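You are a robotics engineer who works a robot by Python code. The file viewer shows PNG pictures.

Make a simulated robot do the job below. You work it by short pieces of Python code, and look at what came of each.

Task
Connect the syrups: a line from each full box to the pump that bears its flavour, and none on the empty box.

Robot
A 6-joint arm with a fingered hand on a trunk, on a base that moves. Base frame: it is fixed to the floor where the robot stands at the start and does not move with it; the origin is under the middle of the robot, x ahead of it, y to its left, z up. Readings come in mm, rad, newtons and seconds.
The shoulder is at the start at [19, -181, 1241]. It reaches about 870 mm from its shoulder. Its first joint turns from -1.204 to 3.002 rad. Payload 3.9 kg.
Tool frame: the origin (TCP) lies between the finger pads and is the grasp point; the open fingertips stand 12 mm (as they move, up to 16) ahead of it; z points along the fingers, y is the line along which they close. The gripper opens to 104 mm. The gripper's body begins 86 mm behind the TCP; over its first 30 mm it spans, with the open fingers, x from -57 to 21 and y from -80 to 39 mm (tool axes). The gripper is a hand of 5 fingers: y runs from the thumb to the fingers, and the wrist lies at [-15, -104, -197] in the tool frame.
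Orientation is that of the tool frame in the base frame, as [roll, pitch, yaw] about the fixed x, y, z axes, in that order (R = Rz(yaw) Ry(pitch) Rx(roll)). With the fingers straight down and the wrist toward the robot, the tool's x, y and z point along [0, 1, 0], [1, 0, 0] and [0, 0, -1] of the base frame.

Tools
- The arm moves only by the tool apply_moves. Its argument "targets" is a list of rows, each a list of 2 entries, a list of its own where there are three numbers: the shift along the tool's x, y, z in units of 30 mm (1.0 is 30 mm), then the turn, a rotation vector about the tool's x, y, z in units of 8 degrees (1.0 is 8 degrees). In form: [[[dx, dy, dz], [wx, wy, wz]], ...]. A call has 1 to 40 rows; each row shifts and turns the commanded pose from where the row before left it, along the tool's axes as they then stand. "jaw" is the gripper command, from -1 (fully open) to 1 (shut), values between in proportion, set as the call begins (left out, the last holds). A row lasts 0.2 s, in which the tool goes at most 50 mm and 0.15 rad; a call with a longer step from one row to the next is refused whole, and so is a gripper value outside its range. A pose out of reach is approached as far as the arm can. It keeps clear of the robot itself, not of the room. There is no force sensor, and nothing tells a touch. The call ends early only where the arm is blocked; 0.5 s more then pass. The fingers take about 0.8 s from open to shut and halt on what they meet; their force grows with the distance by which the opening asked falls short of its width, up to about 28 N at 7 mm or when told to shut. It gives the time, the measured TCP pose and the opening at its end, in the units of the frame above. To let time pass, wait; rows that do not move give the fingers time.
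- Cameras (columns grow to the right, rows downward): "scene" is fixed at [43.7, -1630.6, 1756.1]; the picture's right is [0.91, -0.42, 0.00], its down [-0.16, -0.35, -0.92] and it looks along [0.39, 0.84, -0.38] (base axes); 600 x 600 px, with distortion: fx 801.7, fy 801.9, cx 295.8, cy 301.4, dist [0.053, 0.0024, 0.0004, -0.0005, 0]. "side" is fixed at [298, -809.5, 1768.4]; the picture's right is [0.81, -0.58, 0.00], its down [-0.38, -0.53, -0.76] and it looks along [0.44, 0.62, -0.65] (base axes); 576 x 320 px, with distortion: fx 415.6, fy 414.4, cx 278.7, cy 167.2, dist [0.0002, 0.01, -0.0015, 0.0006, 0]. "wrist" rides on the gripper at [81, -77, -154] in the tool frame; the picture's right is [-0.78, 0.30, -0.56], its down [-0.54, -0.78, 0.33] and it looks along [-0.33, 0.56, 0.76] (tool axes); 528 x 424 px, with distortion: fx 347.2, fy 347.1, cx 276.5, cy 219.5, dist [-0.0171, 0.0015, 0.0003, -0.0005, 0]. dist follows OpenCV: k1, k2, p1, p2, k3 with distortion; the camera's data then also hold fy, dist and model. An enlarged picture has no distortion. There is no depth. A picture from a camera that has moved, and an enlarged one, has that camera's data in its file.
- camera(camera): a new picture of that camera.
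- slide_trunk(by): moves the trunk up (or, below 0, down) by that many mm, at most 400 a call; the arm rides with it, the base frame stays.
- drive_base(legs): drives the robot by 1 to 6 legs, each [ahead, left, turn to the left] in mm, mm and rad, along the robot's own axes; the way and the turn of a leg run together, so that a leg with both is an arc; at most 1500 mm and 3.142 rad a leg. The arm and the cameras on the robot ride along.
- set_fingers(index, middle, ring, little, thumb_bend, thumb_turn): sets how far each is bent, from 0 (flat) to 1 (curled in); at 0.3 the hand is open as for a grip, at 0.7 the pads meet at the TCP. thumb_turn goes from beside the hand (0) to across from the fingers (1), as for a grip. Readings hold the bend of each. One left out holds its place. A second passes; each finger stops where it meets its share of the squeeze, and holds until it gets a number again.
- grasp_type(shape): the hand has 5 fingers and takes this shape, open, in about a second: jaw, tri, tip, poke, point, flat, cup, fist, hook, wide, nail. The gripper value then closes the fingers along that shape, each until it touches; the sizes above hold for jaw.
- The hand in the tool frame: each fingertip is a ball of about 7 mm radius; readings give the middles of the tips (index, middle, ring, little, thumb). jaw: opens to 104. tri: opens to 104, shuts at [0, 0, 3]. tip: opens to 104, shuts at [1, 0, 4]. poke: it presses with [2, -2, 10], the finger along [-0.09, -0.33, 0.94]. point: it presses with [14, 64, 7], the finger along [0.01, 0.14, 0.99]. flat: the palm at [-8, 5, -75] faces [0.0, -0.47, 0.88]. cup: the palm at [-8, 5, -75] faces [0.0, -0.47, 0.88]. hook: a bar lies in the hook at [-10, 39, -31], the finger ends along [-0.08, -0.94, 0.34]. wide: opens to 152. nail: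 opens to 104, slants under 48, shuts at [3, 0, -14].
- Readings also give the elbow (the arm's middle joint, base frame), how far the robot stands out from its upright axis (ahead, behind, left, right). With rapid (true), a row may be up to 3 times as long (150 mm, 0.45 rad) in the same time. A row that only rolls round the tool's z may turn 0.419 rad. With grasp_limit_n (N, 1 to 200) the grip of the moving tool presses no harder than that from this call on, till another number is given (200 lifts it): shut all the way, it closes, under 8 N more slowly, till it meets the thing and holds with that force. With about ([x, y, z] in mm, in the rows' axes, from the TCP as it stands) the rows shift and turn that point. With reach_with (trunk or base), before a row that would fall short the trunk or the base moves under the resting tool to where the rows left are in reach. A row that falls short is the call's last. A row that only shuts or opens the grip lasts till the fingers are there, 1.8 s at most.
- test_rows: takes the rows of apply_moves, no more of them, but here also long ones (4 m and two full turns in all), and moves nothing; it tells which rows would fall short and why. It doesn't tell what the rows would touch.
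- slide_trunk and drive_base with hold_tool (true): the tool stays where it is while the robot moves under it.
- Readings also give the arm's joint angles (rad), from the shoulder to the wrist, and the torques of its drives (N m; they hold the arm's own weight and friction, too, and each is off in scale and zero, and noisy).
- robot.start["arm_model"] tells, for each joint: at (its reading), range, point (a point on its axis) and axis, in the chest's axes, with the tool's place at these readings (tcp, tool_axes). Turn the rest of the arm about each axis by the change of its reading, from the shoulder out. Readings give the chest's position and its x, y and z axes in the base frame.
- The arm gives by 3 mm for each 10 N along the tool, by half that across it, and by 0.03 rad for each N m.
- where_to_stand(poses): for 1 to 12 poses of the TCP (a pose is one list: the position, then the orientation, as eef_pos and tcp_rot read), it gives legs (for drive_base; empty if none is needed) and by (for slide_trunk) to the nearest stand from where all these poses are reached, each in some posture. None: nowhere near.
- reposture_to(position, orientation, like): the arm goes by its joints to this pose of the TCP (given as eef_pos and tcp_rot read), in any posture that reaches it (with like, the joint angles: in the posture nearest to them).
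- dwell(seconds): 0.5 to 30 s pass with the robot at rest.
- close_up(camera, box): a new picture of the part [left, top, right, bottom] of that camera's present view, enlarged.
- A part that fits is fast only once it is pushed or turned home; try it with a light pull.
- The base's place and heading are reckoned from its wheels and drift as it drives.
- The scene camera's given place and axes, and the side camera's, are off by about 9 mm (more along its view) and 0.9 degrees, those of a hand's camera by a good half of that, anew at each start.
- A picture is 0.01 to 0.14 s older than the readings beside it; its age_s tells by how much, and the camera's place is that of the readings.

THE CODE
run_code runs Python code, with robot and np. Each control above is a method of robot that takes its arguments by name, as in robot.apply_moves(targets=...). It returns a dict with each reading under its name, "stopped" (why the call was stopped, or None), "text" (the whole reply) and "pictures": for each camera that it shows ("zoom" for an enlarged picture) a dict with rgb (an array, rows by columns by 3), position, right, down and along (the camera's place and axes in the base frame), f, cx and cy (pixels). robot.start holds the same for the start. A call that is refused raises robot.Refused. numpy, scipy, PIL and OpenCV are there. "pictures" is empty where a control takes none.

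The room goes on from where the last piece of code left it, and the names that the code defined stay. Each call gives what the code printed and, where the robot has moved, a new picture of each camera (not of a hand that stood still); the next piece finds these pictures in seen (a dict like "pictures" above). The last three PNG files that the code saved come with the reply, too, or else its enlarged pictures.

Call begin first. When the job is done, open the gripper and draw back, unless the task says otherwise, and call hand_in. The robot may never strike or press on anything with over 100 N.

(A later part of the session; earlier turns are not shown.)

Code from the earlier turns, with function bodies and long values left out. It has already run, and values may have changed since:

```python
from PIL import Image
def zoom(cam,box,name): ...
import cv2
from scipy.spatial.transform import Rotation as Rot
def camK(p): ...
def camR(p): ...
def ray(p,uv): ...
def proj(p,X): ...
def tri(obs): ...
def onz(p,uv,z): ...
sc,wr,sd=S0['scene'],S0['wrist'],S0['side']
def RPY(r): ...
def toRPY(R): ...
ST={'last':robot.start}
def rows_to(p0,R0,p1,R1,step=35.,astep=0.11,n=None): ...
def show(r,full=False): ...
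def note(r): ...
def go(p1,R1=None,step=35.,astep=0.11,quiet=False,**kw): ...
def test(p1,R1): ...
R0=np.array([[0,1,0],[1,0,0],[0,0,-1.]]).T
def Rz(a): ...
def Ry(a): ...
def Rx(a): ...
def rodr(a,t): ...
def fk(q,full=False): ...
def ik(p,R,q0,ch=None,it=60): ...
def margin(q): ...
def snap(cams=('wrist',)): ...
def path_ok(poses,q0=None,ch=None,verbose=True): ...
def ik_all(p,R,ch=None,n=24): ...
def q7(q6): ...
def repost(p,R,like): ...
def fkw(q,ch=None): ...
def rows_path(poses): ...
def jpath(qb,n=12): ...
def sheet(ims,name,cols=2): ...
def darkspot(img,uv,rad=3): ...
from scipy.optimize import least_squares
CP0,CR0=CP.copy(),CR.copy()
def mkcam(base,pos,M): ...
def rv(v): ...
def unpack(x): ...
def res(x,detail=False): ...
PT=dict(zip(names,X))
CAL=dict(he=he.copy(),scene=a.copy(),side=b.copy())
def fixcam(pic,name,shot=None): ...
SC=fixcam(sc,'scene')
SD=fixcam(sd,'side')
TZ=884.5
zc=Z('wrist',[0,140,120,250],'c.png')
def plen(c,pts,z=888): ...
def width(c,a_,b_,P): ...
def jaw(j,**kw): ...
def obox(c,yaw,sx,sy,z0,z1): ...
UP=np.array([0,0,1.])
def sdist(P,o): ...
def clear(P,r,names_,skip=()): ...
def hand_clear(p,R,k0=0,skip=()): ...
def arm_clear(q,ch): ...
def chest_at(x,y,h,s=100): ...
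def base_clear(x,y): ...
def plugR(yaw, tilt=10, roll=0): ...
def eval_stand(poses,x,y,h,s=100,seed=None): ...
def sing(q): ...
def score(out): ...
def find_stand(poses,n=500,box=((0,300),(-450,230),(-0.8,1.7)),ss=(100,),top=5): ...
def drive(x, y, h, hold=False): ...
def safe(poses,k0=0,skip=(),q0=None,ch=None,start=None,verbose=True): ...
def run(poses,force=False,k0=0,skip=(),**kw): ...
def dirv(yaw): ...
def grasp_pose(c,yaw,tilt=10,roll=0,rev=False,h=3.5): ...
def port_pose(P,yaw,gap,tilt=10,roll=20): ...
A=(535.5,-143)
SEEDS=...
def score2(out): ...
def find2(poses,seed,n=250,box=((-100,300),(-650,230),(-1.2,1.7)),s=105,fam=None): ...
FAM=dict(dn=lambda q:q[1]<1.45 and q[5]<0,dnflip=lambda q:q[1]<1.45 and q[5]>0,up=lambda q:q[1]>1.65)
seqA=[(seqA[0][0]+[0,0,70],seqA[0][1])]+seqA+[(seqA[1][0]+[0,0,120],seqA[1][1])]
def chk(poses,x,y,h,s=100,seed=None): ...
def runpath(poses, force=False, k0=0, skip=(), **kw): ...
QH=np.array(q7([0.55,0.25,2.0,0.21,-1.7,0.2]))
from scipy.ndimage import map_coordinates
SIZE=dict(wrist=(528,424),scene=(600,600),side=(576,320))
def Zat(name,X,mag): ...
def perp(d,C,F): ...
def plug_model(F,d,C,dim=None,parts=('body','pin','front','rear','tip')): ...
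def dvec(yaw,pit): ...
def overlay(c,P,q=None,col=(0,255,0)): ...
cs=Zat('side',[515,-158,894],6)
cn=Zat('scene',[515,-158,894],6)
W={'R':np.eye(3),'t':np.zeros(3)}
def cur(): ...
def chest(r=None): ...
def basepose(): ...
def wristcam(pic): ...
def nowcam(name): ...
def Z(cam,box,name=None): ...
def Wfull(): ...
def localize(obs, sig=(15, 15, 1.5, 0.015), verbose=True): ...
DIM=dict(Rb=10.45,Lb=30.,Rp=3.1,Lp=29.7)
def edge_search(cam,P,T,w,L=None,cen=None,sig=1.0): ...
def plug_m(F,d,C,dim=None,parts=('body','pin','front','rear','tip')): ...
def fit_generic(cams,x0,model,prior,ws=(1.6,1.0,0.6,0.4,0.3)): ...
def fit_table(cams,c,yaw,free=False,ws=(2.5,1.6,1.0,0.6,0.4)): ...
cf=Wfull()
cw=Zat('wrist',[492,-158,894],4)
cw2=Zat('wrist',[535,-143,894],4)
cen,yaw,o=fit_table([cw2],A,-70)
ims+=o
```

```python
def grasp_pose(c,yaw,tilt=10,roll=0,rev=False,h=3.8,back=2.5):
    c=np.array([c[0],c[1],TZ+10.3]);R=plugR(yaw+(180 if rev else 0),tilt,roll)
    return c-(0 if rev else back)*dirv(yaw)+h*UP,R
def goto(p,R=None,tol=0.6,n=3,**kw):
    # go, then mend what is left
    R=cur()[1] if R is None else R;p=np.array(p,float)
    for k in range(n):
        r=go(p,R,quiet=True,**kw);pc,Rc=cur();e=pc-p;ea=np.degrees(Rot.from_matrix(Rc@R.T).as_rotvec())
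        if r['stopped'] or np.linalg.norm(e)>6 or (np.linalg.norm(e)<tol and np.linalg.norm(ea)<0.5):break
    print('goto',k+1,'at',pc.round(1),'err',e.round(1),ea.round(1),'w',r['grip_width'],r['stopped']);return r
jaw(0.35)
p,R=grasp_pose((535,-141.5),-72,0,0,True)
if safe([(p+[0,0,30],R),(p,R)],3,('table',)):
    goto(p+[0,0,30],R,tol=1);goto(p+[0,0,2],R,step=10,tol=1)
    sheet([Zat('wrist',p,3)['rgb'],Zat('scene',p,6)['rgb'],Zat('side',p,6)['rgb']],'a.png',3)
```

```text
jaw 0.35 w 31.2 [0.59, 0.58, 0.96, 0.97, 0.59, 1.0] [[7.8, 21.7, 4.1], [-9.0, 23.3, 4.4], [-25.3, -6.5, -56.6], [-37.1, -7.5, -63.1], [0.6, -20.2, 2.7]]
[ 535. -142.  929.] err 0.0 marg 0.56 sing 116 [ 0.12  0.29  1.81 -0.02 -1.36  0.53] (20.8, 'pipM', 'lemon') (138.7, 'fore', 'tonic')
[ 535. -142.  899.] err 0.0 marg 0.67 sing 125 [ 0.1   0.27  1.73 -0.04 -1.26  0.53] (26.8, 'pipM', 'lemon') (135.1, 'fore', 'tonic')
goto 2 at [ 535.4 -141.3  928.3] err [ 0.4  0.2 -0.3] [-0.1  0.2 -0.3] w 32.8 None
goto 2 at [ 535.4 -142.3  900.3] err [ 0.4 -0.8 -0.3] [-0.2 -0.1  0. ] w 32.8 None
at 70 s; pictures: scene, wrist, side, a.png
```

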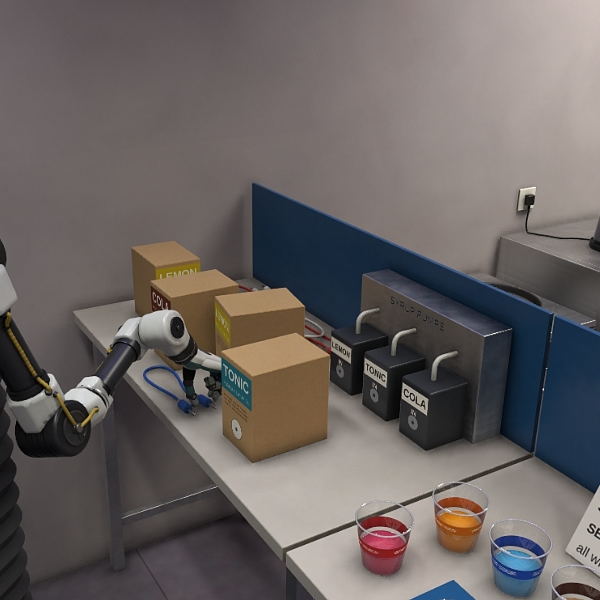

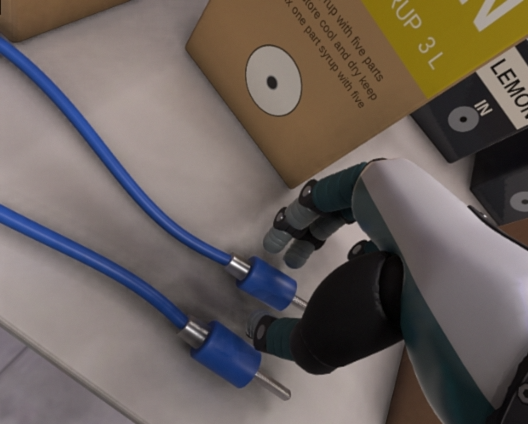

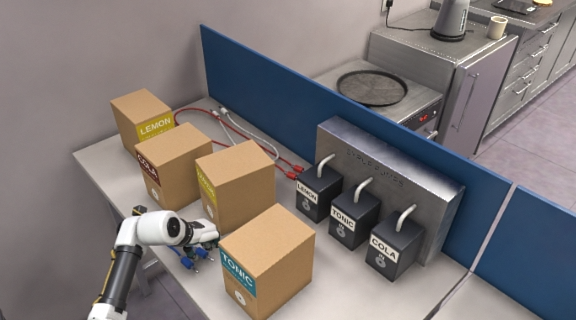

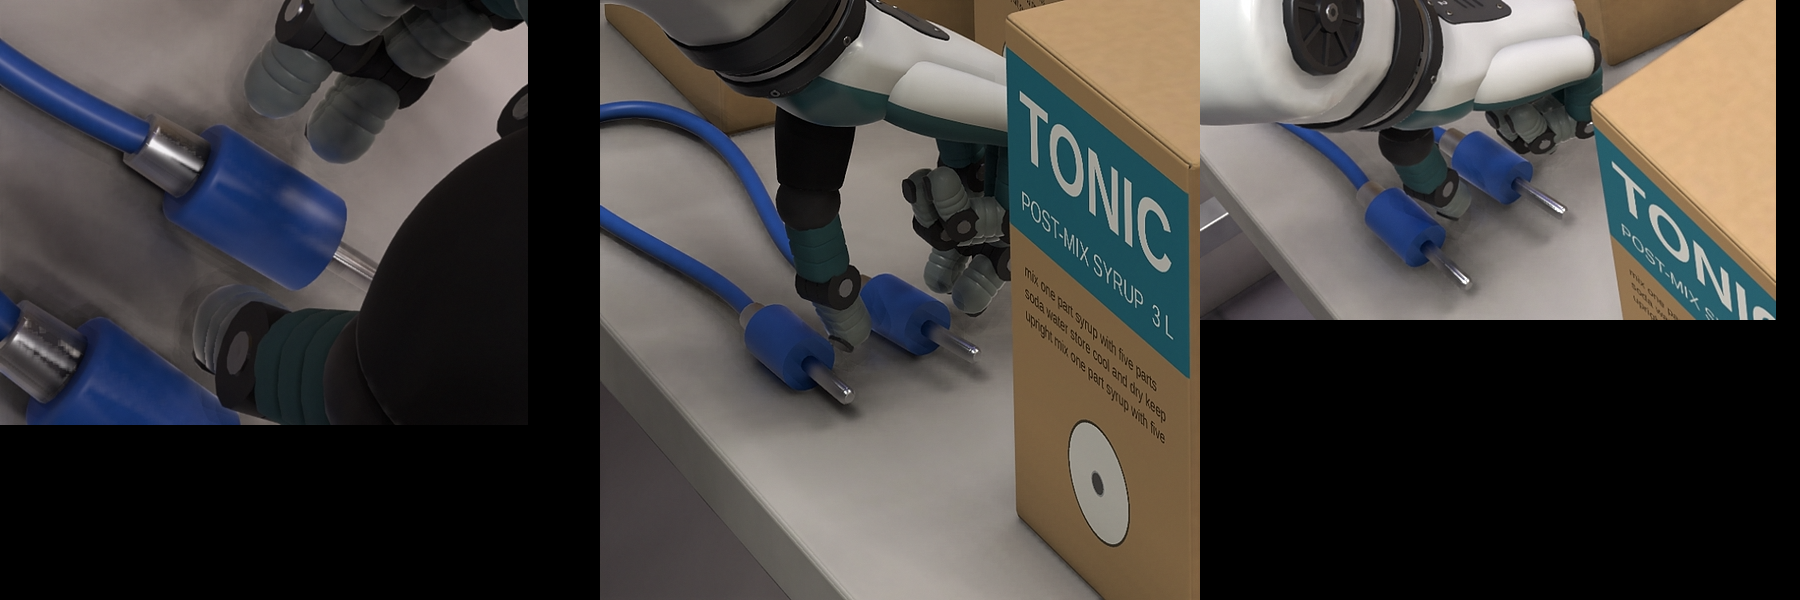

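```python
def tips_overlay(c):
    p,R=cur();im=c['rgb'].copy()
    for t in np.array(ST['last']['fingertips'])[[0,1,4]]:
        X=p+R@t;u=proj(c,X)[0];rr=7*c['f']/((X-c['position'])@c['along'])
        cv2.circle(im,(int(u[0]*16),int(u[1]*16)),int(rr*16),(255,255,0),1,cv2.LINE_AA,4)
    return im
print(ST['last']['fingertips'])
c1=Zat('wrist',p,3);cen,yaw,o=fit_table([c1],(535,-141.5),-72);c1['rgb']=o[0]
sheet([tips_overlay(c1),tips_overlay(Zat('scene',p,6))],'a.png',2)
```

```text
[[8.6, 24.4, 3.7], [-9.0, 23.3, 4.4], [-25.3, -6.5, -56.6], [-36.9, -8.5, -61.9], [0.1, -25.0, 2.8]]
centre [ 536.7 -140.7  894.4] yaw -72.2 pitch 1.2 dims [10.45 30.    3.1  29.7 ] inl [0.64]
at 70 s; pictures: a.png
```

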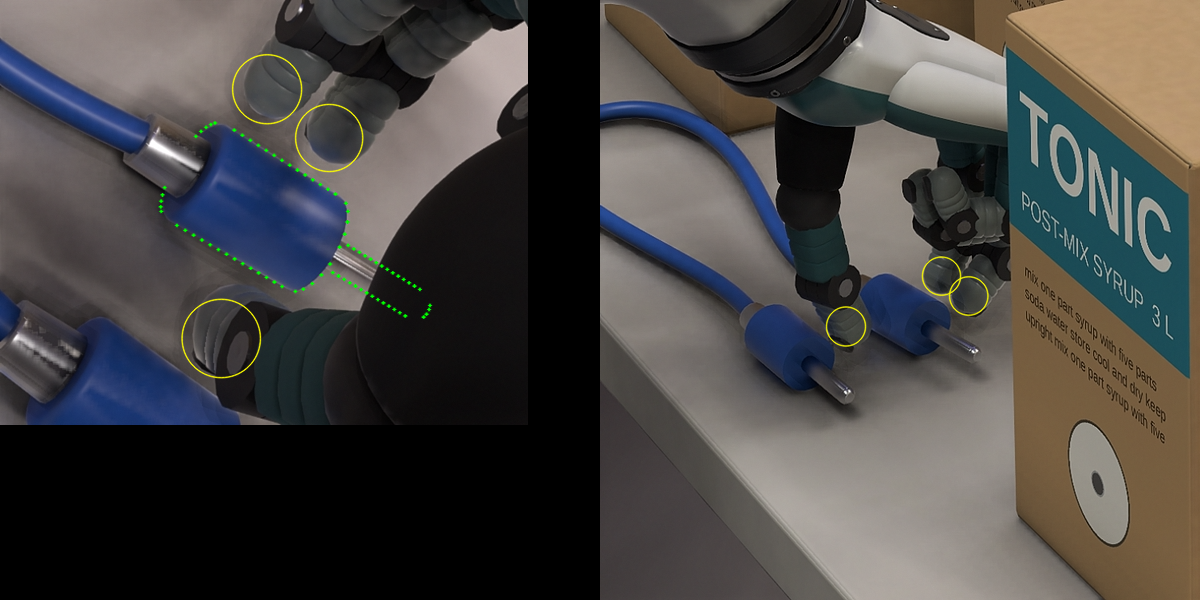

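```python
goto([536,-141,898.2],R,n=1)
jaw(1.0,grasp_limit_n=15)
p,R=cur();goto(p+[0,0,25],R,step=10,n=1);print(ST['last']['fingertips'])
p,R=cur();sheet([tips_overlay(Zat('wrist',p,3)),Zat('scene',p,6)['rgb'],Zat('side',p,6)['rgb']],'a.png',3)
```

```text
goto 1 at [ 536.1 -138.8  896.7] err [ 0.1  2.2 -1.5] [0.5 0.2 0.1] w 32.8 None
jaw 1.0 w 17.8 [0.64, 0.64, 0.97, 0.97, 0.63, 1.0] [[8.8, 15.2, 3.7], [-7.3, 14.6, 5.1], [-25.6, -7.0, -58.3], [-36.2, -7.5, -64.4], [0.5, -14.7, 2.1]]
goto 1 at [ 534.9 -139.7  922. ] err [-1.  -0.6  0.6] [ 0.  -0.1 -0. ] w 16.1 None
[[8.0, 15.0, 4.3], [-8.9, 13.5, 3.2], [-24.9, -6.2, -64.5], [-36.5, -7.1, -69.7], [0.5, -15.0, 3.2]]
at 73 s; pictures: scene, wrist, side, a.png
```

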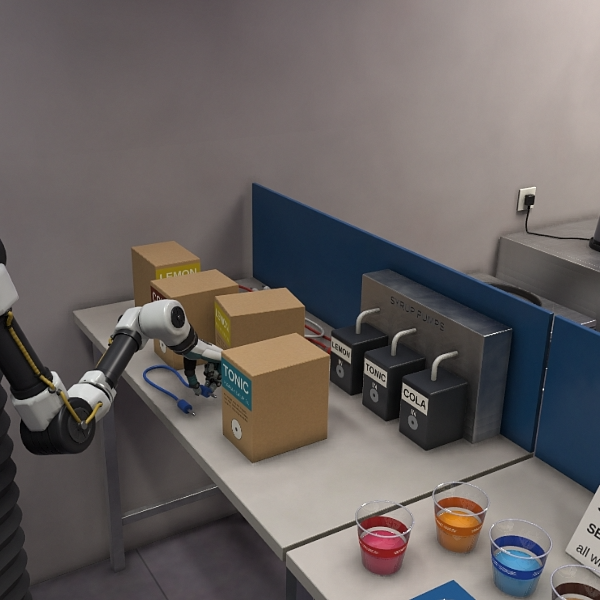

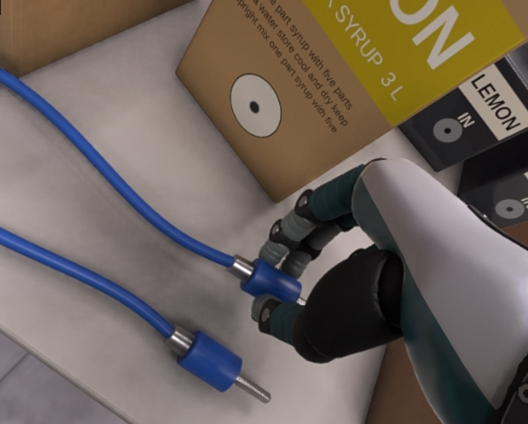

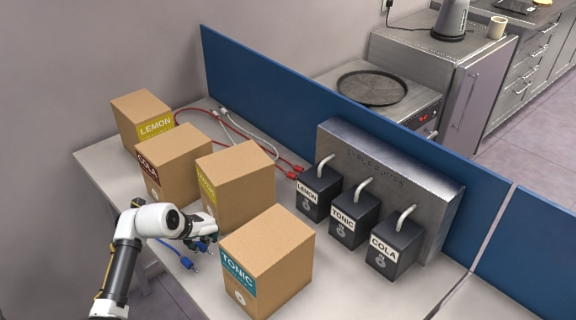

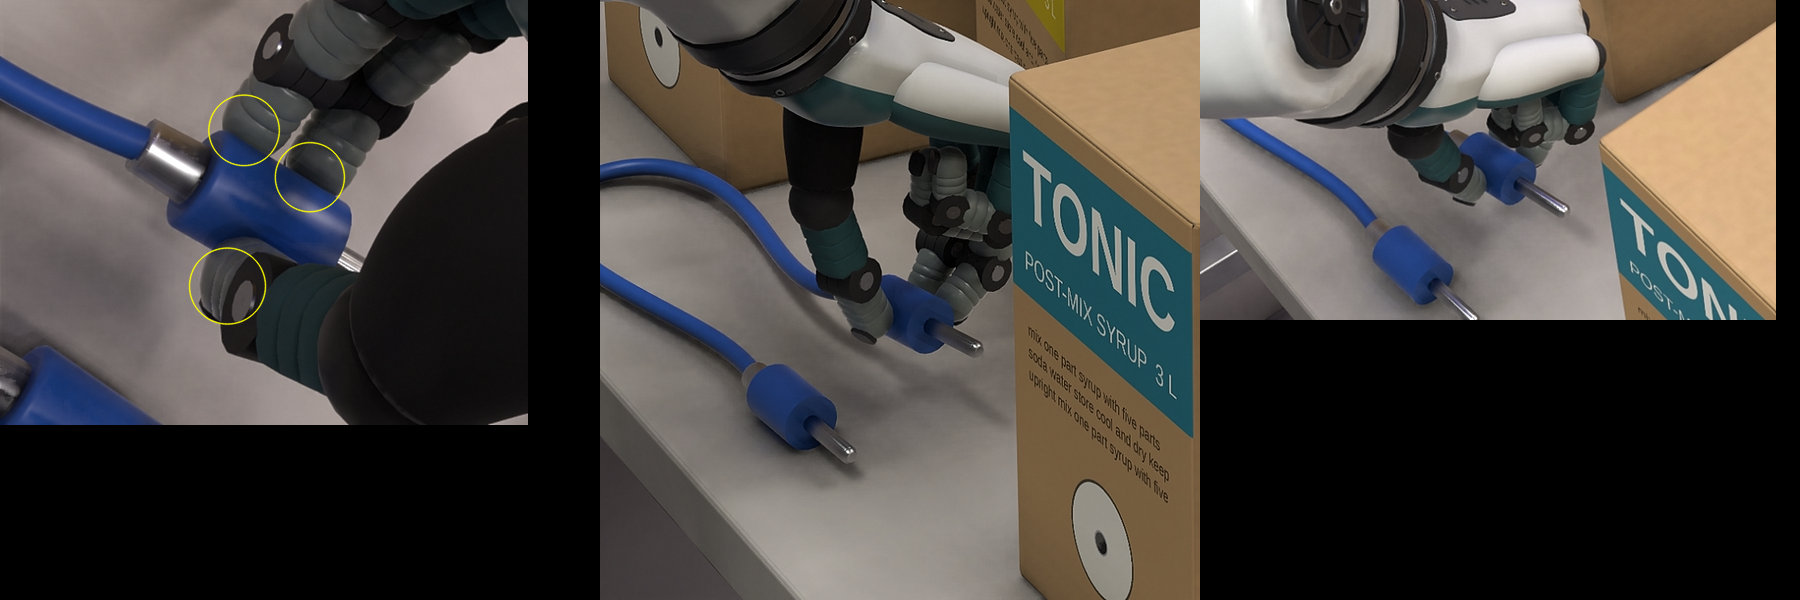

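```python
p,R=grasp_pose((530,-115),-5,0,8,True)
if run([(p+[0,0,22],R)],k0=3,step=15,astep=0.08):
    sheet([Zat('wrist',p,1.5)['rgb'],Zat('scene',p,4)['rgb'],Zat('side',p,4)['rgb']],'a.png',3)
```

```text
[ 530. -115.  921.] err 0.0 marg 0.50 sing 114 [ 0.33  0.45  1.59  0.77 -1.51 -0.64] (16.2, 'mcpL', 'lemon') (83.1, 'fore', 'tonic')
t 76.5 pos [ 525.1 -124.7  919.9] rot [-2.997 -0.004  3.017] w 15.6 stop None
   err [1.168 0.46  0.034] [-0.263  0.254 -0.274]
at 77 s; pictures: scene, wrist, side, a.png
```

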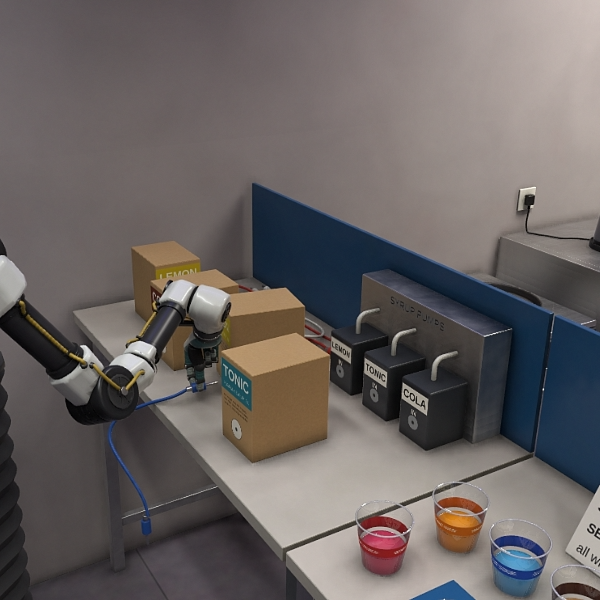

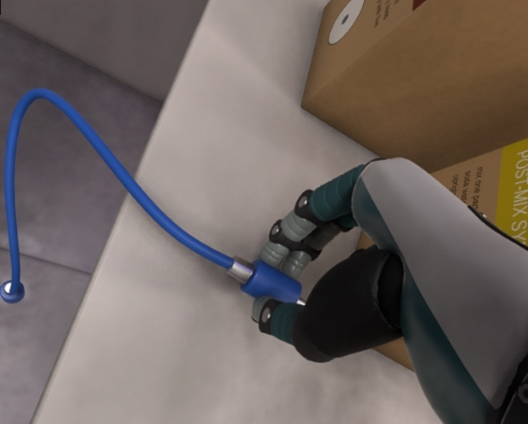

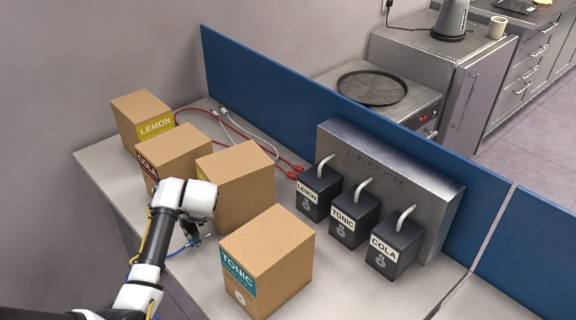

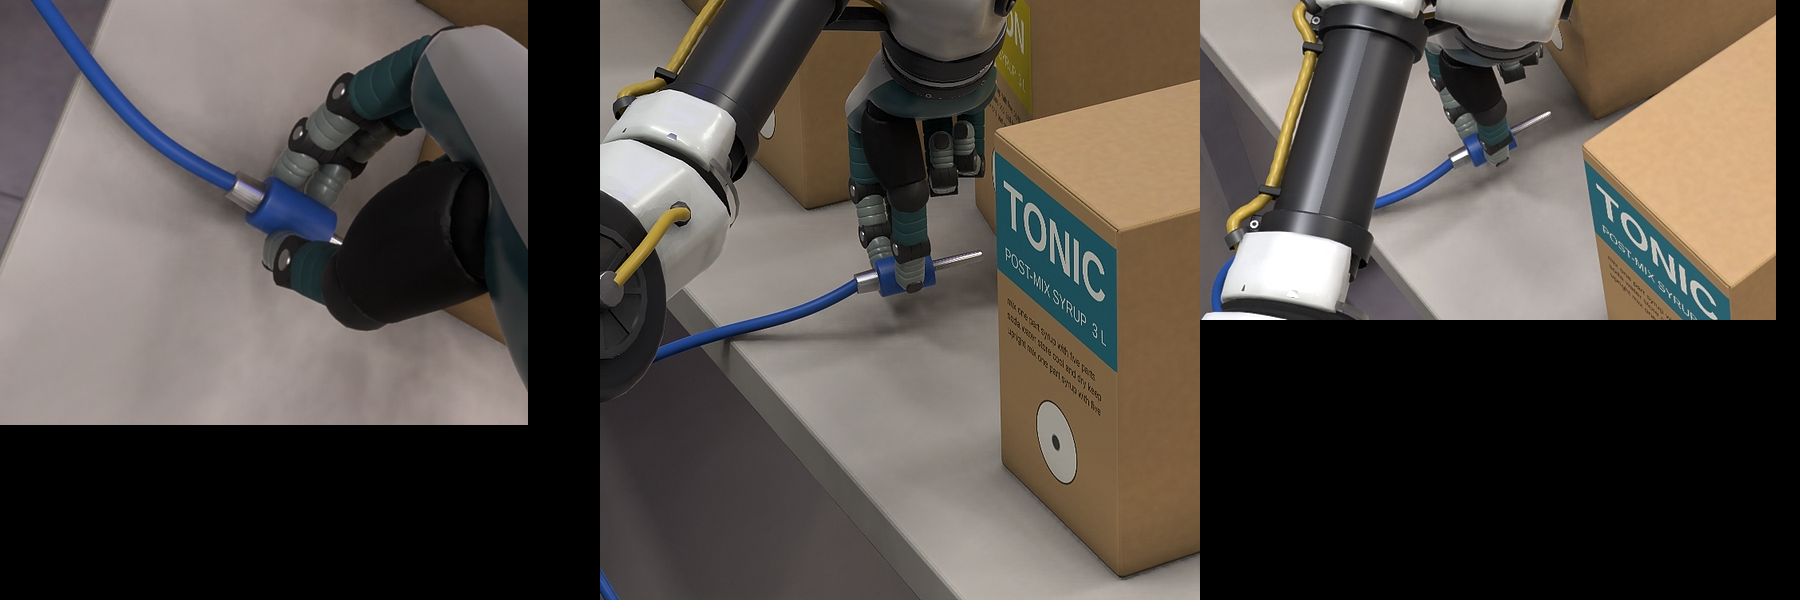

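```python
robot.dwell(seconds=2)
cf=Wfull();c2=fixcam(robot.camera(camera='scene')['pictures']['scene'],'scene')
def blobs(c,col,minA=12):
    im=c['rgb'].astype(int);r_,g_,b_=im[...,0],im[...,1],im[...,2]
    m={'blue':(b_>r_+40)&(b_>g_+25),'red':(r_>g_+45)&(r_>b_+45)&(g_<80)}[col];return m
print(tri([(cf,(12,292)),(c2,(146,526))]),tri([(cf,(42,93)),(c2,(110,432))]))
p,R=cur();print(p,basepose())
up=[(p+[0,0,100],R),(np.array([600,-140,1150]),plugR(150,0,0)),(np.array([640,-170,1240]),plugR(140,0,-25))]
safe(up)
sheet([cf['rgb'],c2['rgb']],'a.png')
```

```text
(array([ 388.413, -165.283,  627.85 ]), array([0.846, 0.846])) (array([351.369, -23.737, 796.061]), array([1.416, 1.416]))
[ 531.168 -114.54   920.634] [ -47.744 -228.129    0.798]
[ 531. -115. 1021.] err 0.0 marg 0.29 sing 97 [ 0.43  0.54  1.76  0.87 -1.72 -0.47] (19.2, 'mcpL', 'lemon') (85.7, 'fore', 'tonic')
[ 600. -140. 1150.] err 0.0 marg 0.30 sing 77 [ 0.58  0.76  1.79  0.92 -1.66 -0.03] (12.8, 'pipL', 'lemon') (107.2, 'el', 'tonic')
[ 640. -170. 1240.] err 17.8 marg 0.44 sing 17 [ 0.32  1.22  1.96  1.09 -0.97  0.29] (84.3, 'ti', 'lemon') (133.5, 'el', 'tonic')
at 82 s; pictures: scene, wrist, side, a.png
```

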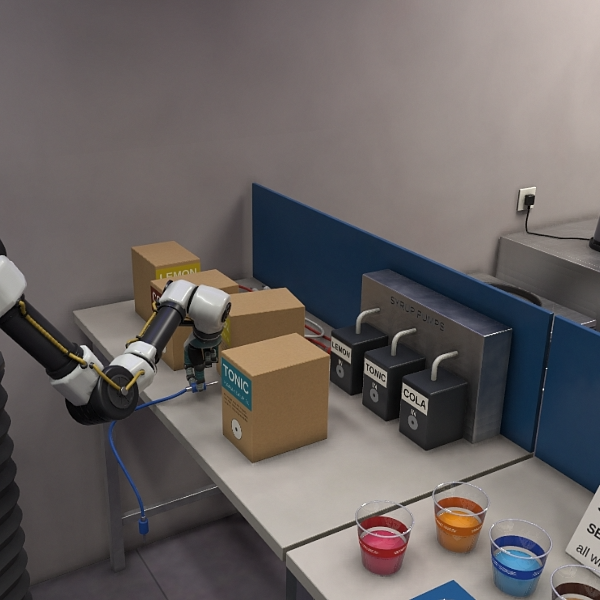

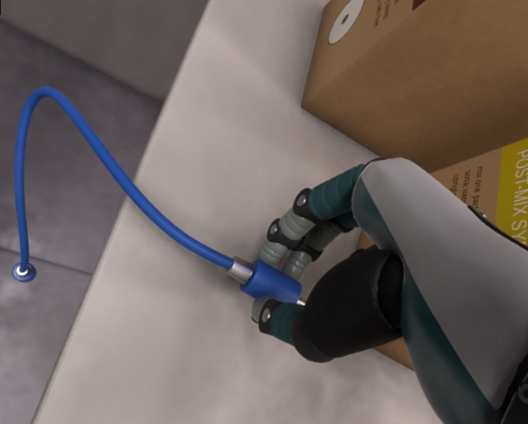

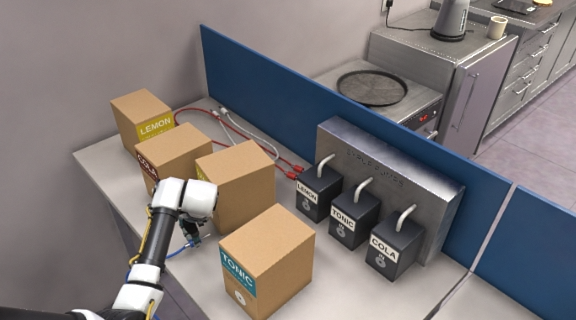

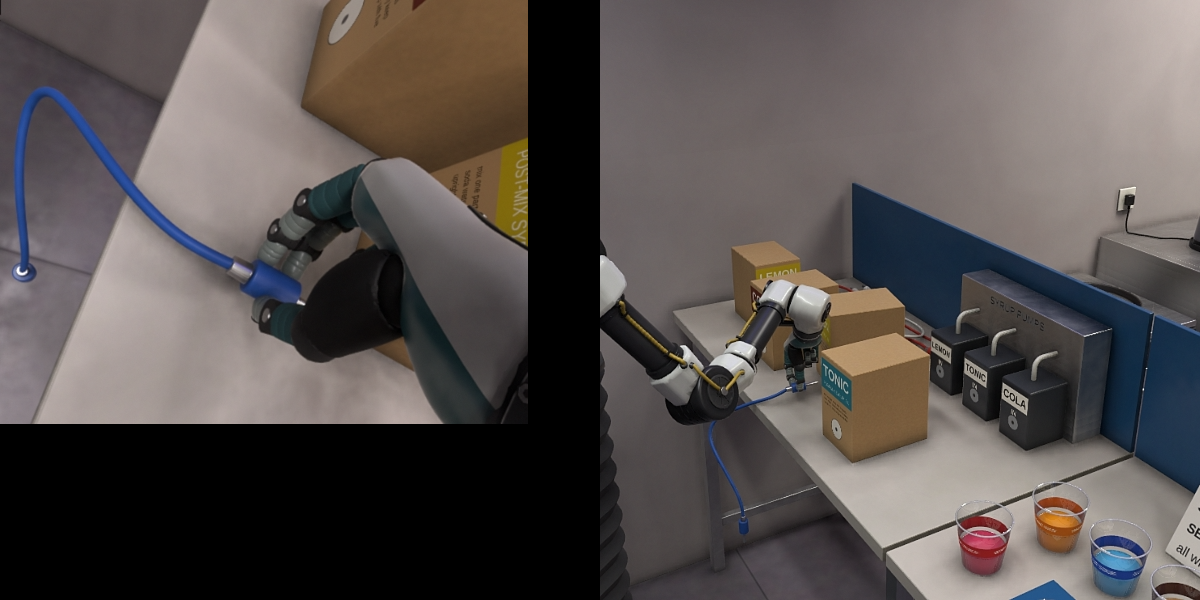

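```python
for fin in [(np.array([480,-100,1290]),plugR(125,0,-20)),(np.array([480,-60,1290]),plugR(135,0,-25)),(np.array([490,-80,1290]),plugR(125,0,-12))]:
    safe([(np.array([490,-110,1040]),plugR(150,0,-5)),fin])
land=[(np.array([640,-540,1270]),plugR(170,0,-10)),(np.array([680,-540,1150]),plugR(180,0,0)),(np.array([740,-540,1000]),plugR(180,0,0)),grasp_pose((760,-540),0,0,0,True)]
rs=find2(land,SEEDS['dn'],fam=FAM['dn'],s=100,n=300,box=((-100,300),(-900,-300),(-0.6,1.4)))
```

```text
[ 490. -110. 1040.] err 0.0 marg 0.36 sing 70 [ 0.12  0.61  2.15  0.66 -1.41  0.11] (23.7, 'mcpL', 'lemon') (90.0, 'fore', 'tonic')
[ 480. -100. 1290.] err 44.5 marg 0.00 sing 42 [ 0.77  0.23  2.34  0.08 -2.01  0.19] (68.9, 'pipL', 'lemon') (158.1, 'up', 'tonic')
[ 490. -110. 1040.] err 0.0 marg 0.36 sing 70 [ 0.12  0.61  2.15  0.66 -1.41  0.11] (23.7, 'mcpL', 'lemon') (90.0, 'fore', 'tonic')
[ 480.  -60. 1290.] err 0.0 marg 0.06 sing 49 [ 0.72  0.23  2.33  0.22 -1.95  0.17] (68.8, 'pipL', 'lemon') (163.3, 'up', 'tonic')
[ 490. -110. 1040.] err 0.0 marg 0.36 sing 70 [ 0.12  0.61  2.15  0.66 -1.41  0.11] (23.7, 'mcpL', 'lemon') (90.0, 'fore', 'tonic')
[ 490.  -80. 1290.] err 74.5 marg 0.00 sing 54 [ 0.89  0.15  2.16  0.02 -2.01  0.13] (68.1, 'pipL', 'lemon') (159.6, 'el', 'tonic')
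   [   1.03   91.86 -763.69    1.    100.  ]
       [ 0.68  0.94  2.06  1.22 -1.64  0.16] (260.3, 'up', 'table') 54
       [ 0.6   0.78  1.79  1.12 -1.7  -0.26] (215.7, 'up', 'table') 78
       [ 0.53  0.66  1.38  1.   -1.43 -0.65] (183.3, 'up', 'table') 89
       [ 0.61  0.56  0.97  0.96 -1.24 -0.94] (160.3, 'fore', 'pC') 63
at 82 s; pictures: none, as the robot has not moved
```

```python
jaw(1.0,grasp_limit_n=25)
if runpath([(np.array([490,-110,1040]),plugR(150,0,-5)),(np.array([480,-70,1200]),plugR(138,0,-22))],k0=3) :
    robot.dwell(seconds=2)
    p,R=cur();sheet([Zat('scene',p-[0,0,150],2.2)['rgb'],Zat('side',p-[0,0,150],1.5)['rgb'],Zat('wrist',p,3)['rgb']],'a.png',3)
```

```text
jaw 1.0 w 15.2 [0.65, 0.66, 1.0, 1.0, 0.64, 1.0] [[8.5, 14.7, 3.2], [-9.7, 14.0, 3.4], [-24.9, -4.0, -65.5], [-37.6, -6.0, -71.3], [-0.5, -14.9, 3.0]]
[ 480.  -70. 1200.] err 0.0 marg 0.14 sing 52 [ 0.4   0.38  2.37  0.34 -1.69  0.26] (69.2, 'pipL', 'lemon') (167.1, 'fore', 'tonic')
t 84.9 pos [ 476.6  -79.2 1199.1] rot [ 2.756 -0.001  2.382] w 13.1 stop None
   err [ 1.213 -0.641 -0.166] [0.41, 0.36, 0.0, 2.374, 0.332, -1.705, 0.237]
at 87 s; pictures: scene, wrist, side, a.png
```

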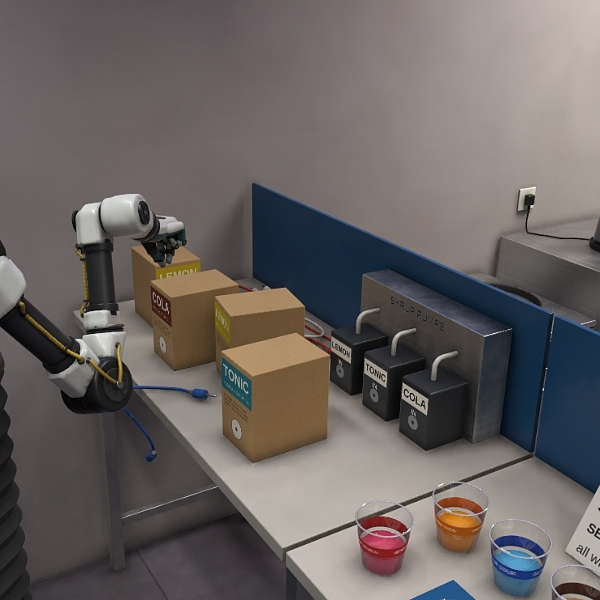

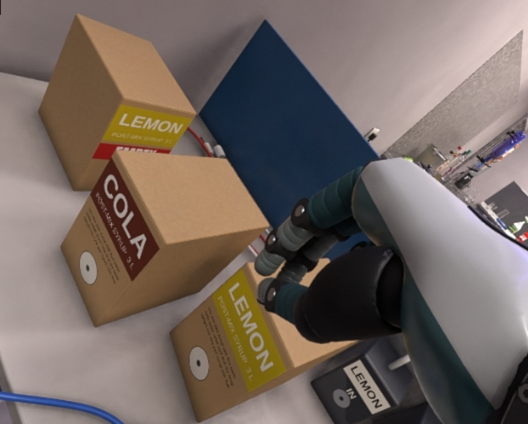

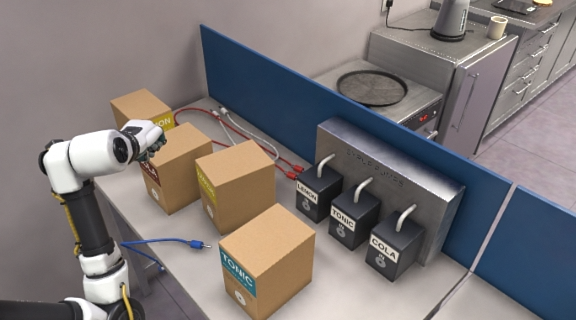

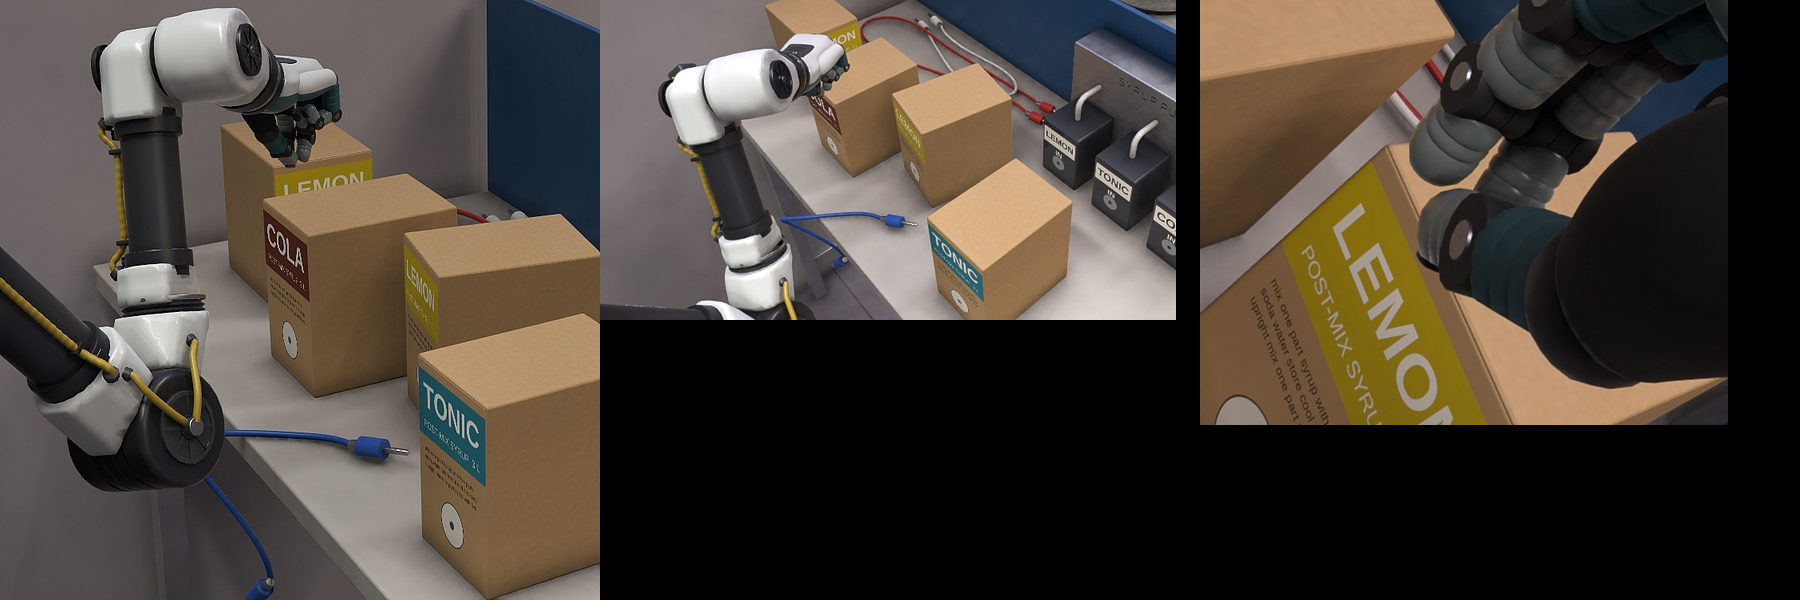

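```python
X,_=tri([(SC,(199.5,393.5)),(SD,(196.5,244.3))]);Xt,_=tri([(SC,(216,395.5)),(SD,(211.5,246.5))]);print(X,Xt)
yaw=np.degrees(np.arctan2(*(Xt-X)[[1,0]]))
cs=Zat('side',X,6);cn=Zat('scene',X,6)
cen,yaw,o=fit_table([cs,cn],X,yaw)
sheet(o,'a.png')
for roll in (0,8,12):
    for tilt in (10,15): print(roll,tilt,hand_clear(*grasp_pose(cen,yaw,tilt,roll),3,('table',)))
print(ST['last']['time'],robot.camera(camera='side')['text'])
```

```text
[ 537.135 -110.051  894.972] [ 563.56  -145.071  901.723]
centre [ 539.2 -108.6  894.9] yaw -52.5 pitch 0.1 dims [10.45 30.    3.1  29.7 ] inl [0.53, 0.68]
0 10 (-25.4, 'wrist', 'lemon')
0 15 (-18.5, 'wrist', 'cola')
8 10 (-8.7, 'cam', 'lemon')
8 15 (-3.8, 'cam', 'lemon')
12 10 (-2.0, 'cam', 'lemon')
12 15 (3.9, 'cam', 'lemon')
84.9 taken
at 94 s; pictures: a.png
```

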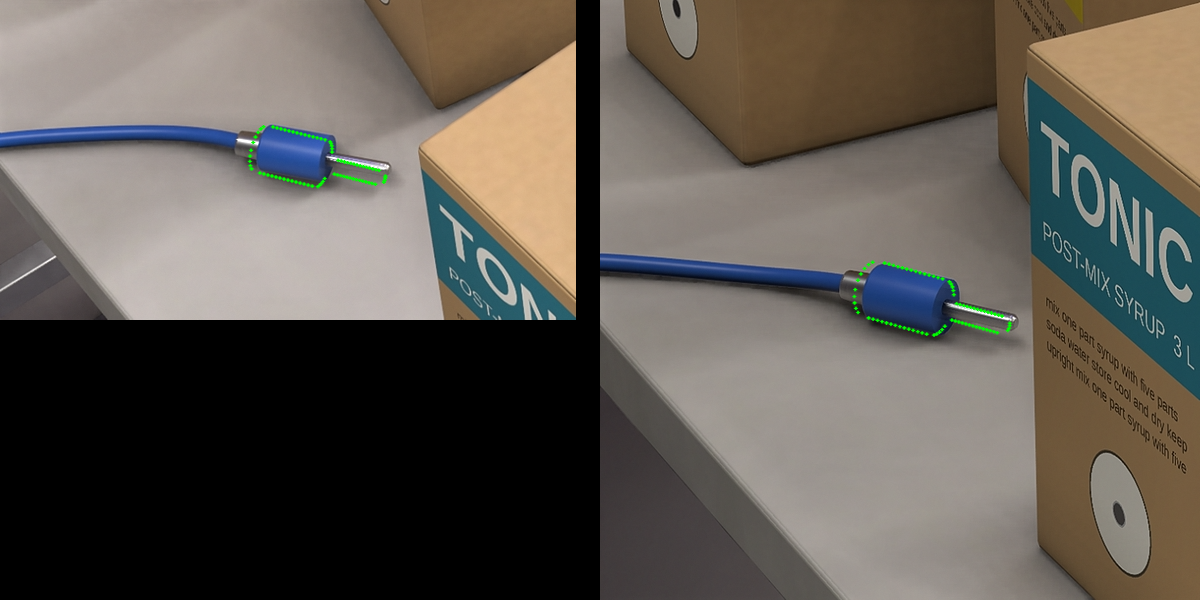

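```python
def fit_free(cams,cen,yaw,pit=0,sz=3,ws=(2.5,1.6,1.0,0.6,0.4),parts=('body','pin','front','rear','tip'),sp=0.2):
    d=dvec(np.radians(yaw),np.radians(pit));x0=np.r_[np.array(cen)+DIM['Lb']/2*d,np.radians(yaw),np.radians(pit)]
    model=lambda x,c:plug_m(x[:3],dvec(x[3],x[4]),c['position'],None,parts)
    x,s_,E,fr=fit_generic(cams,x0,model,lambda x:(x-x0)/np.r_[20,20,sz,0.3,sp],ws)
    cen=x[:3]-DIM['Lb']/2*dvec(x[3],x[4]);print('centre',cen.round(1),'yaw %.1f pitch %.1f'%tuple(np.degrees(x[3:5])),'inl',fr)
    return cen,np.degrees(x[3]),np.degrees(x[4]),[overlay(c,model(x,c)[0]) for c in cams]
DIM.update(Rb=10.3,Lb=29.5,Rp=3.1,Lp=29.7)
cs=Zat('side',X,6);cn=Zat('scene',X,6)
cen,yaw,pit,o=fit_free([cs,cn],[540,-110,896],-50,8);sheet(o,'a.png')
for hy in (-65,-58,-50,-42):
    print(hy,[(roll,tilt,hand_clear(*grasp_pose(cen,hy,tilt,roll),3,('table',))[:2]) for roll in (8,14) for tilt in (10,18)])
```

```text
centre [ 541.7 -107.7  893.1] yaw -52.2 pitch 5.7 inl [0.84, 0.75]
-65 [(8, 10, (-16.6, 'wrist')), (8, 18, (-13.9, 'wrist')), (14, 10, (1.6, 'wrist')), (14, 18, (5.4, 'wrist'))]
-58 [(8, 10, (-9.6, 'wrist')), (8, 18, (-7.6, 'wrist')), (14, 10, (5.6, 'cam')), (14, 18, (3.8, 'wrist'))]
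-50 [(8, 10, (-8.8, 'cam')), (8, 18, (-11.1, 'wrist')), (14, 10, (-0.2, 'cam')), (14, 18, (2.6, 'wrist'))]
-42 [(8, 10, (-8.8, 'cam')), (8, 18, (-12.7, 'wrist')), (14, 10, (-3.3, 'cam')), (14, 18, (3.3, 'wrist'))]
at 97 s; pictures: a.png
```

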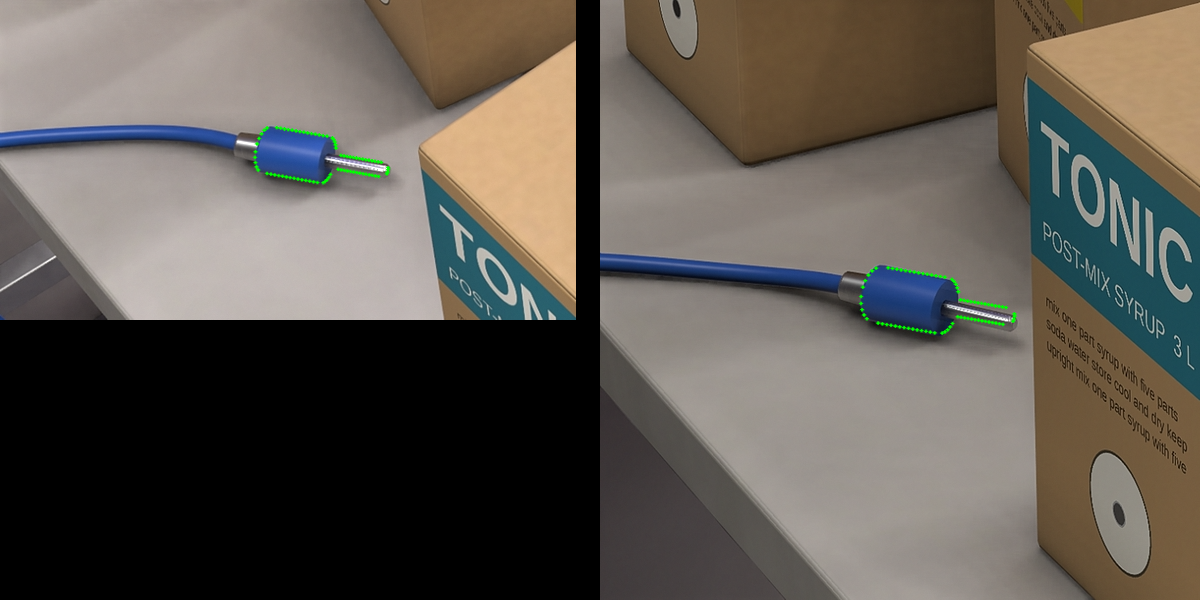

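```python
gp=grasp_pose(cen,-52,0,0,True)
seqR=[(gp[0]+[0,0,70],gp[1]),gp,(np.array([560,-150,960.]),plugR(150,0,10)),(np.array([620,-180,1050.]),plugR(150,0,10)),(np.array([720,-190,1130.]),plugR(150,0,0)),(np.array([740,-190,1300.]),plugR(130,0,-25)),(np.array([720,-190,1440.]),plugR(110,0,-50))]
print([hand_clear(p,R,3,('table',)) for p,R in seqR])
print(basepose());chk(seqR,*basepose())
rs=find2(seqR,SEEDS['dn'],fam=FAM['dn'],s=100,n=300,box=((-100,120),(-600,-100),(-0.2,1.4)))
```

```text
[(15.6, 'pipR', 'lemon'), (15.6, 'pipR', 'lemon'), (6.3, 'pipR', 'lemon'), (7.9, 'pipI', 'lemon'), (75.4, 'thumb', 'tonic'), (224.8, 'thumb', 'tonic'), (347.6, 'thumb', 'tonic')]
[ -47.744 -228.129    0.798]
stand -47.74403346550713 -228.12912535538527 0.7975310016737638 base clear 321
    [ 0.22  0.35  1.84  0.24 -1.41  0.21] (136.3, 'fore', 'tonic') 114 0.6
    [ 0.17  0.3   1.68  0.2  -1.2   0.17] (122.5, 'fore', 'tonic') 132 0.7
    [ 0.3   0.55  1.69  0.66 -1.51 -0.17] (82.7, 'fore', 'tonic') 104 0.5
    [ 0.51  0.71  1.58  0.82 -1.63 -0.21] (92.4, 'el', 'tonic') 86 0.38
    [ 0.89  0.73  1.15  0.85 -1.55 -0.49] (121.3, 'el', 'tonic') 67 0.46
    [ 0.82  0.91  1.54  0.82 -1.29  0.05] (154.0, 'up', 'tonic') 72 0.71
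    [ 0.87  0.79  1.79  0.22 -1.21  0.4 ] (142.2, 'up', 'tonic') 80 0.72
   [   1.36  -37.45 -400.5     1.06  100.  ]
       [ 0.37  0.28  1.62  0.03 -1.38  0.38] (125.7, 'fore', 'tonic') 132
       [ 0.32  0.24  1.46 -0.   -1.18  0.39] (117.6, 'fore', 'tonic') 137
       [ 0.4   0.48  1.55  0.48 -1.48  0.  ] (72.1, 'fore', 'tonic') 112
       [ 0.55  0.68  1.51  0.67 -1.6  -0.03] (76.9, 'el', 'tonic') 89
       [ 0.83  0.77  1.18  0.75 -1.47 -0.26] (112.8, 'el', 'tonic') 69
       [ 0.8   0.9   1.55  0.57 -1.31  0.25] (134.7, 'up', 'tonic') 72
       [ 0.94  0.67  1.69 -0.12 -1.27  0.42] (127.7, 'up', 'tonic') 98
at 97 s; pictures: none, as the robot has not moved
```

```python
jaw(0.25)
p,R=gp
if runpath([(p+[-15,0,150],R),(p+[0,0,45],R)],k0=3):
    cw=Zat('wrist',cen,3);cen2,yaw2,o=fit_table([cw],cen,-52,ws=(3,2,1.2,0.6));cw['rgb']=o[0]
    sheet([tips_overlay(cw)],'a.png',1)
```

```text
jaw 0.25 w 37.2 [0.55, 0.55, 0.95, 0.97, 0.56, 1.0] [[9.3, 26.4, 3.9], [-7.5, 26.8, 3.5], [-25.5, -6.5, -54.5], [-36.6, -8.0, -63.1], [-0.2, -27.2, 3.5]]
[ 542. -108.  944.] err 0.0 marg 0.40 sing 93 [ 0.2   0.33  1.78  0.23 -1.33  0.2 ] (15.6, 'pipR', 'lemon') (131.1, 'fore', 'tonic')
t 101.3 pos [ 534.4 -118.3  944. ] rot [3.138 0.006 2.204] w 37.4 stop None
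   err [-1.489 -0.191  1.134] [0.195, 0.318, 0.0, 1.799, 0.206, -1.344, 0.192]
centre [ 541.8 -106.3  894.7] yaw -48.2 pitch 0.6 dims [10.3 29.5  3.1 29.7] inl [0.85]
at 101 s; pictures: scene, wrist, side, a.png
```

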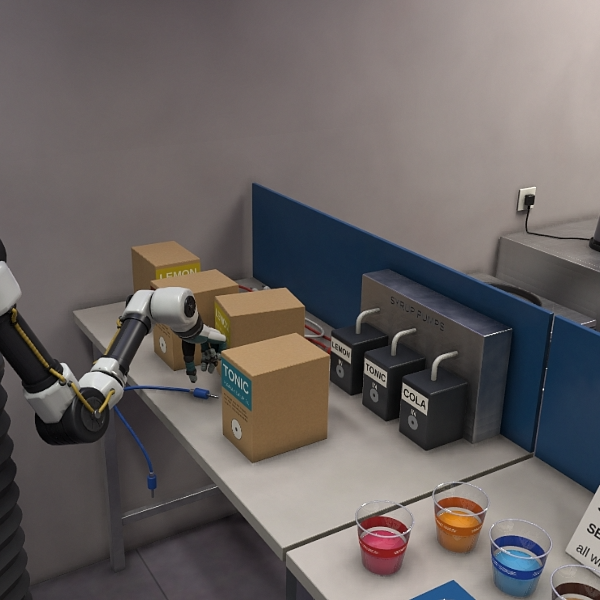

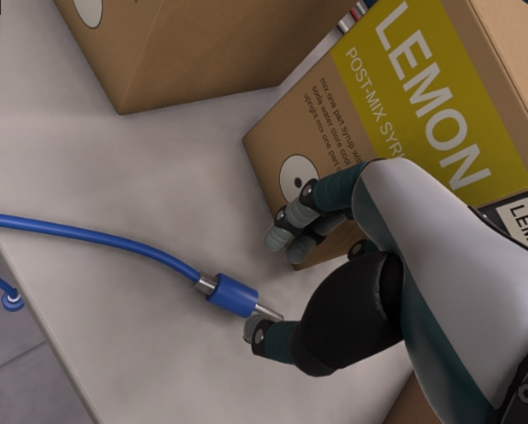

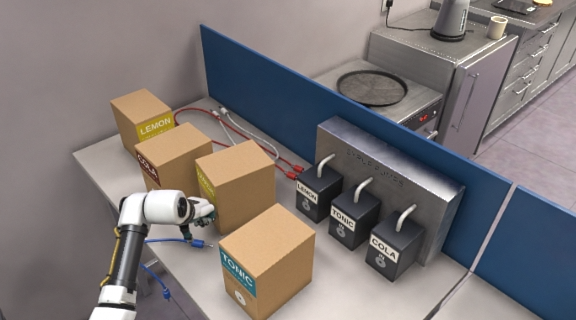

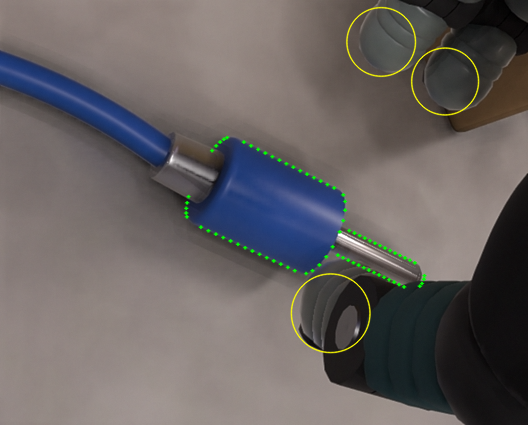

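```python
p,R=grasp_pose((542,-107),-50,0,0,True,h=0.7)
goto(p+[0,0,12],R,step=12,n=1);goto(p,R,step=6,n=1)
jaw(1.0,grasp_limit_n=14)
note(robot.dwell(seconds=0.7));print(ST['last']['grip_width'],cur()[0])
goto(cur()[0]+[0,0,15],R,step=8,n=1);print(ST['last']['fingertips'])
def inhand(cams,sign=1,tilt=0,**kw):
    p,R=cur();d=sign*R@np.array([np.cos(np.radians(tilt)),0,np.sin(np.radians(tilt))])
    cen,yaw,pit,o=fit_free(cams,p+R@[0 if sign<0 else 2.5,0,2],np.degrees(np.arctan2(d[1],d[0])),np.degrees(np.arcsin(d[2])),**kw)
    dd=dvec(np.radians(yaw),np.radians(pit));print('in tool: centre',(R.T@(cen-p)).round(1),'dir',(R.T@dd).round(3));return cen,dd,o
p,R=cur();cams=[Zat('wrist',p,4),Zat('scene',p,6),Zat('side',p,6)]
c_,d_,o=inhand(cams,-1);sheet(o,'a.png',3)
```

```text
goto 1 at [ 541.9 -106.2  907. ] err [-0.1  0.8 -0.5] [ 0.2  0.2 -0.3] w 37.4 None
goto 1 at [ 542.8 -107.5  895.5] err [ 0.8 -0.5  0. ] [ 0.   0.1 -0.4] w 37.4 None
jaw 1.0 w 14.9 [0.66, 0.65, 0.96, 0.97, 0.62, 1.0] [[8.8, 12.1, 4.5], [-9.2, 13.6, 3.7], [-24.9, -7.0, -56.1], [-36.0, -7.8, -64.0], [-1.0, -17.9, 2.8]]
13.6 [ 542.947 -107.553  895.734]
goto 1 at [ 542.9 -109.8  910.5] err [-0.  -2.2 -0.2] [-0.1 -0.2  0.2] w 13.5 None
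[[10.5, 11.9, 4.9], [-8.6, 13.5, 3.3], [-24.3, -5.0, -66.4], [-36.5, -4.5, -71.9], [0.3, -18.6, 3.1]]
centre [ 541.6 -109.2  908.3] yaw -43.9 pitch 0.2 inl [0.57, 0.71, 0.5]
in tool: centre [ 1.3 -0.7  2.2] dir [-0.995  0.102  0.   ]
at 106 s; pictures: scene, wrist, side, a.png
```

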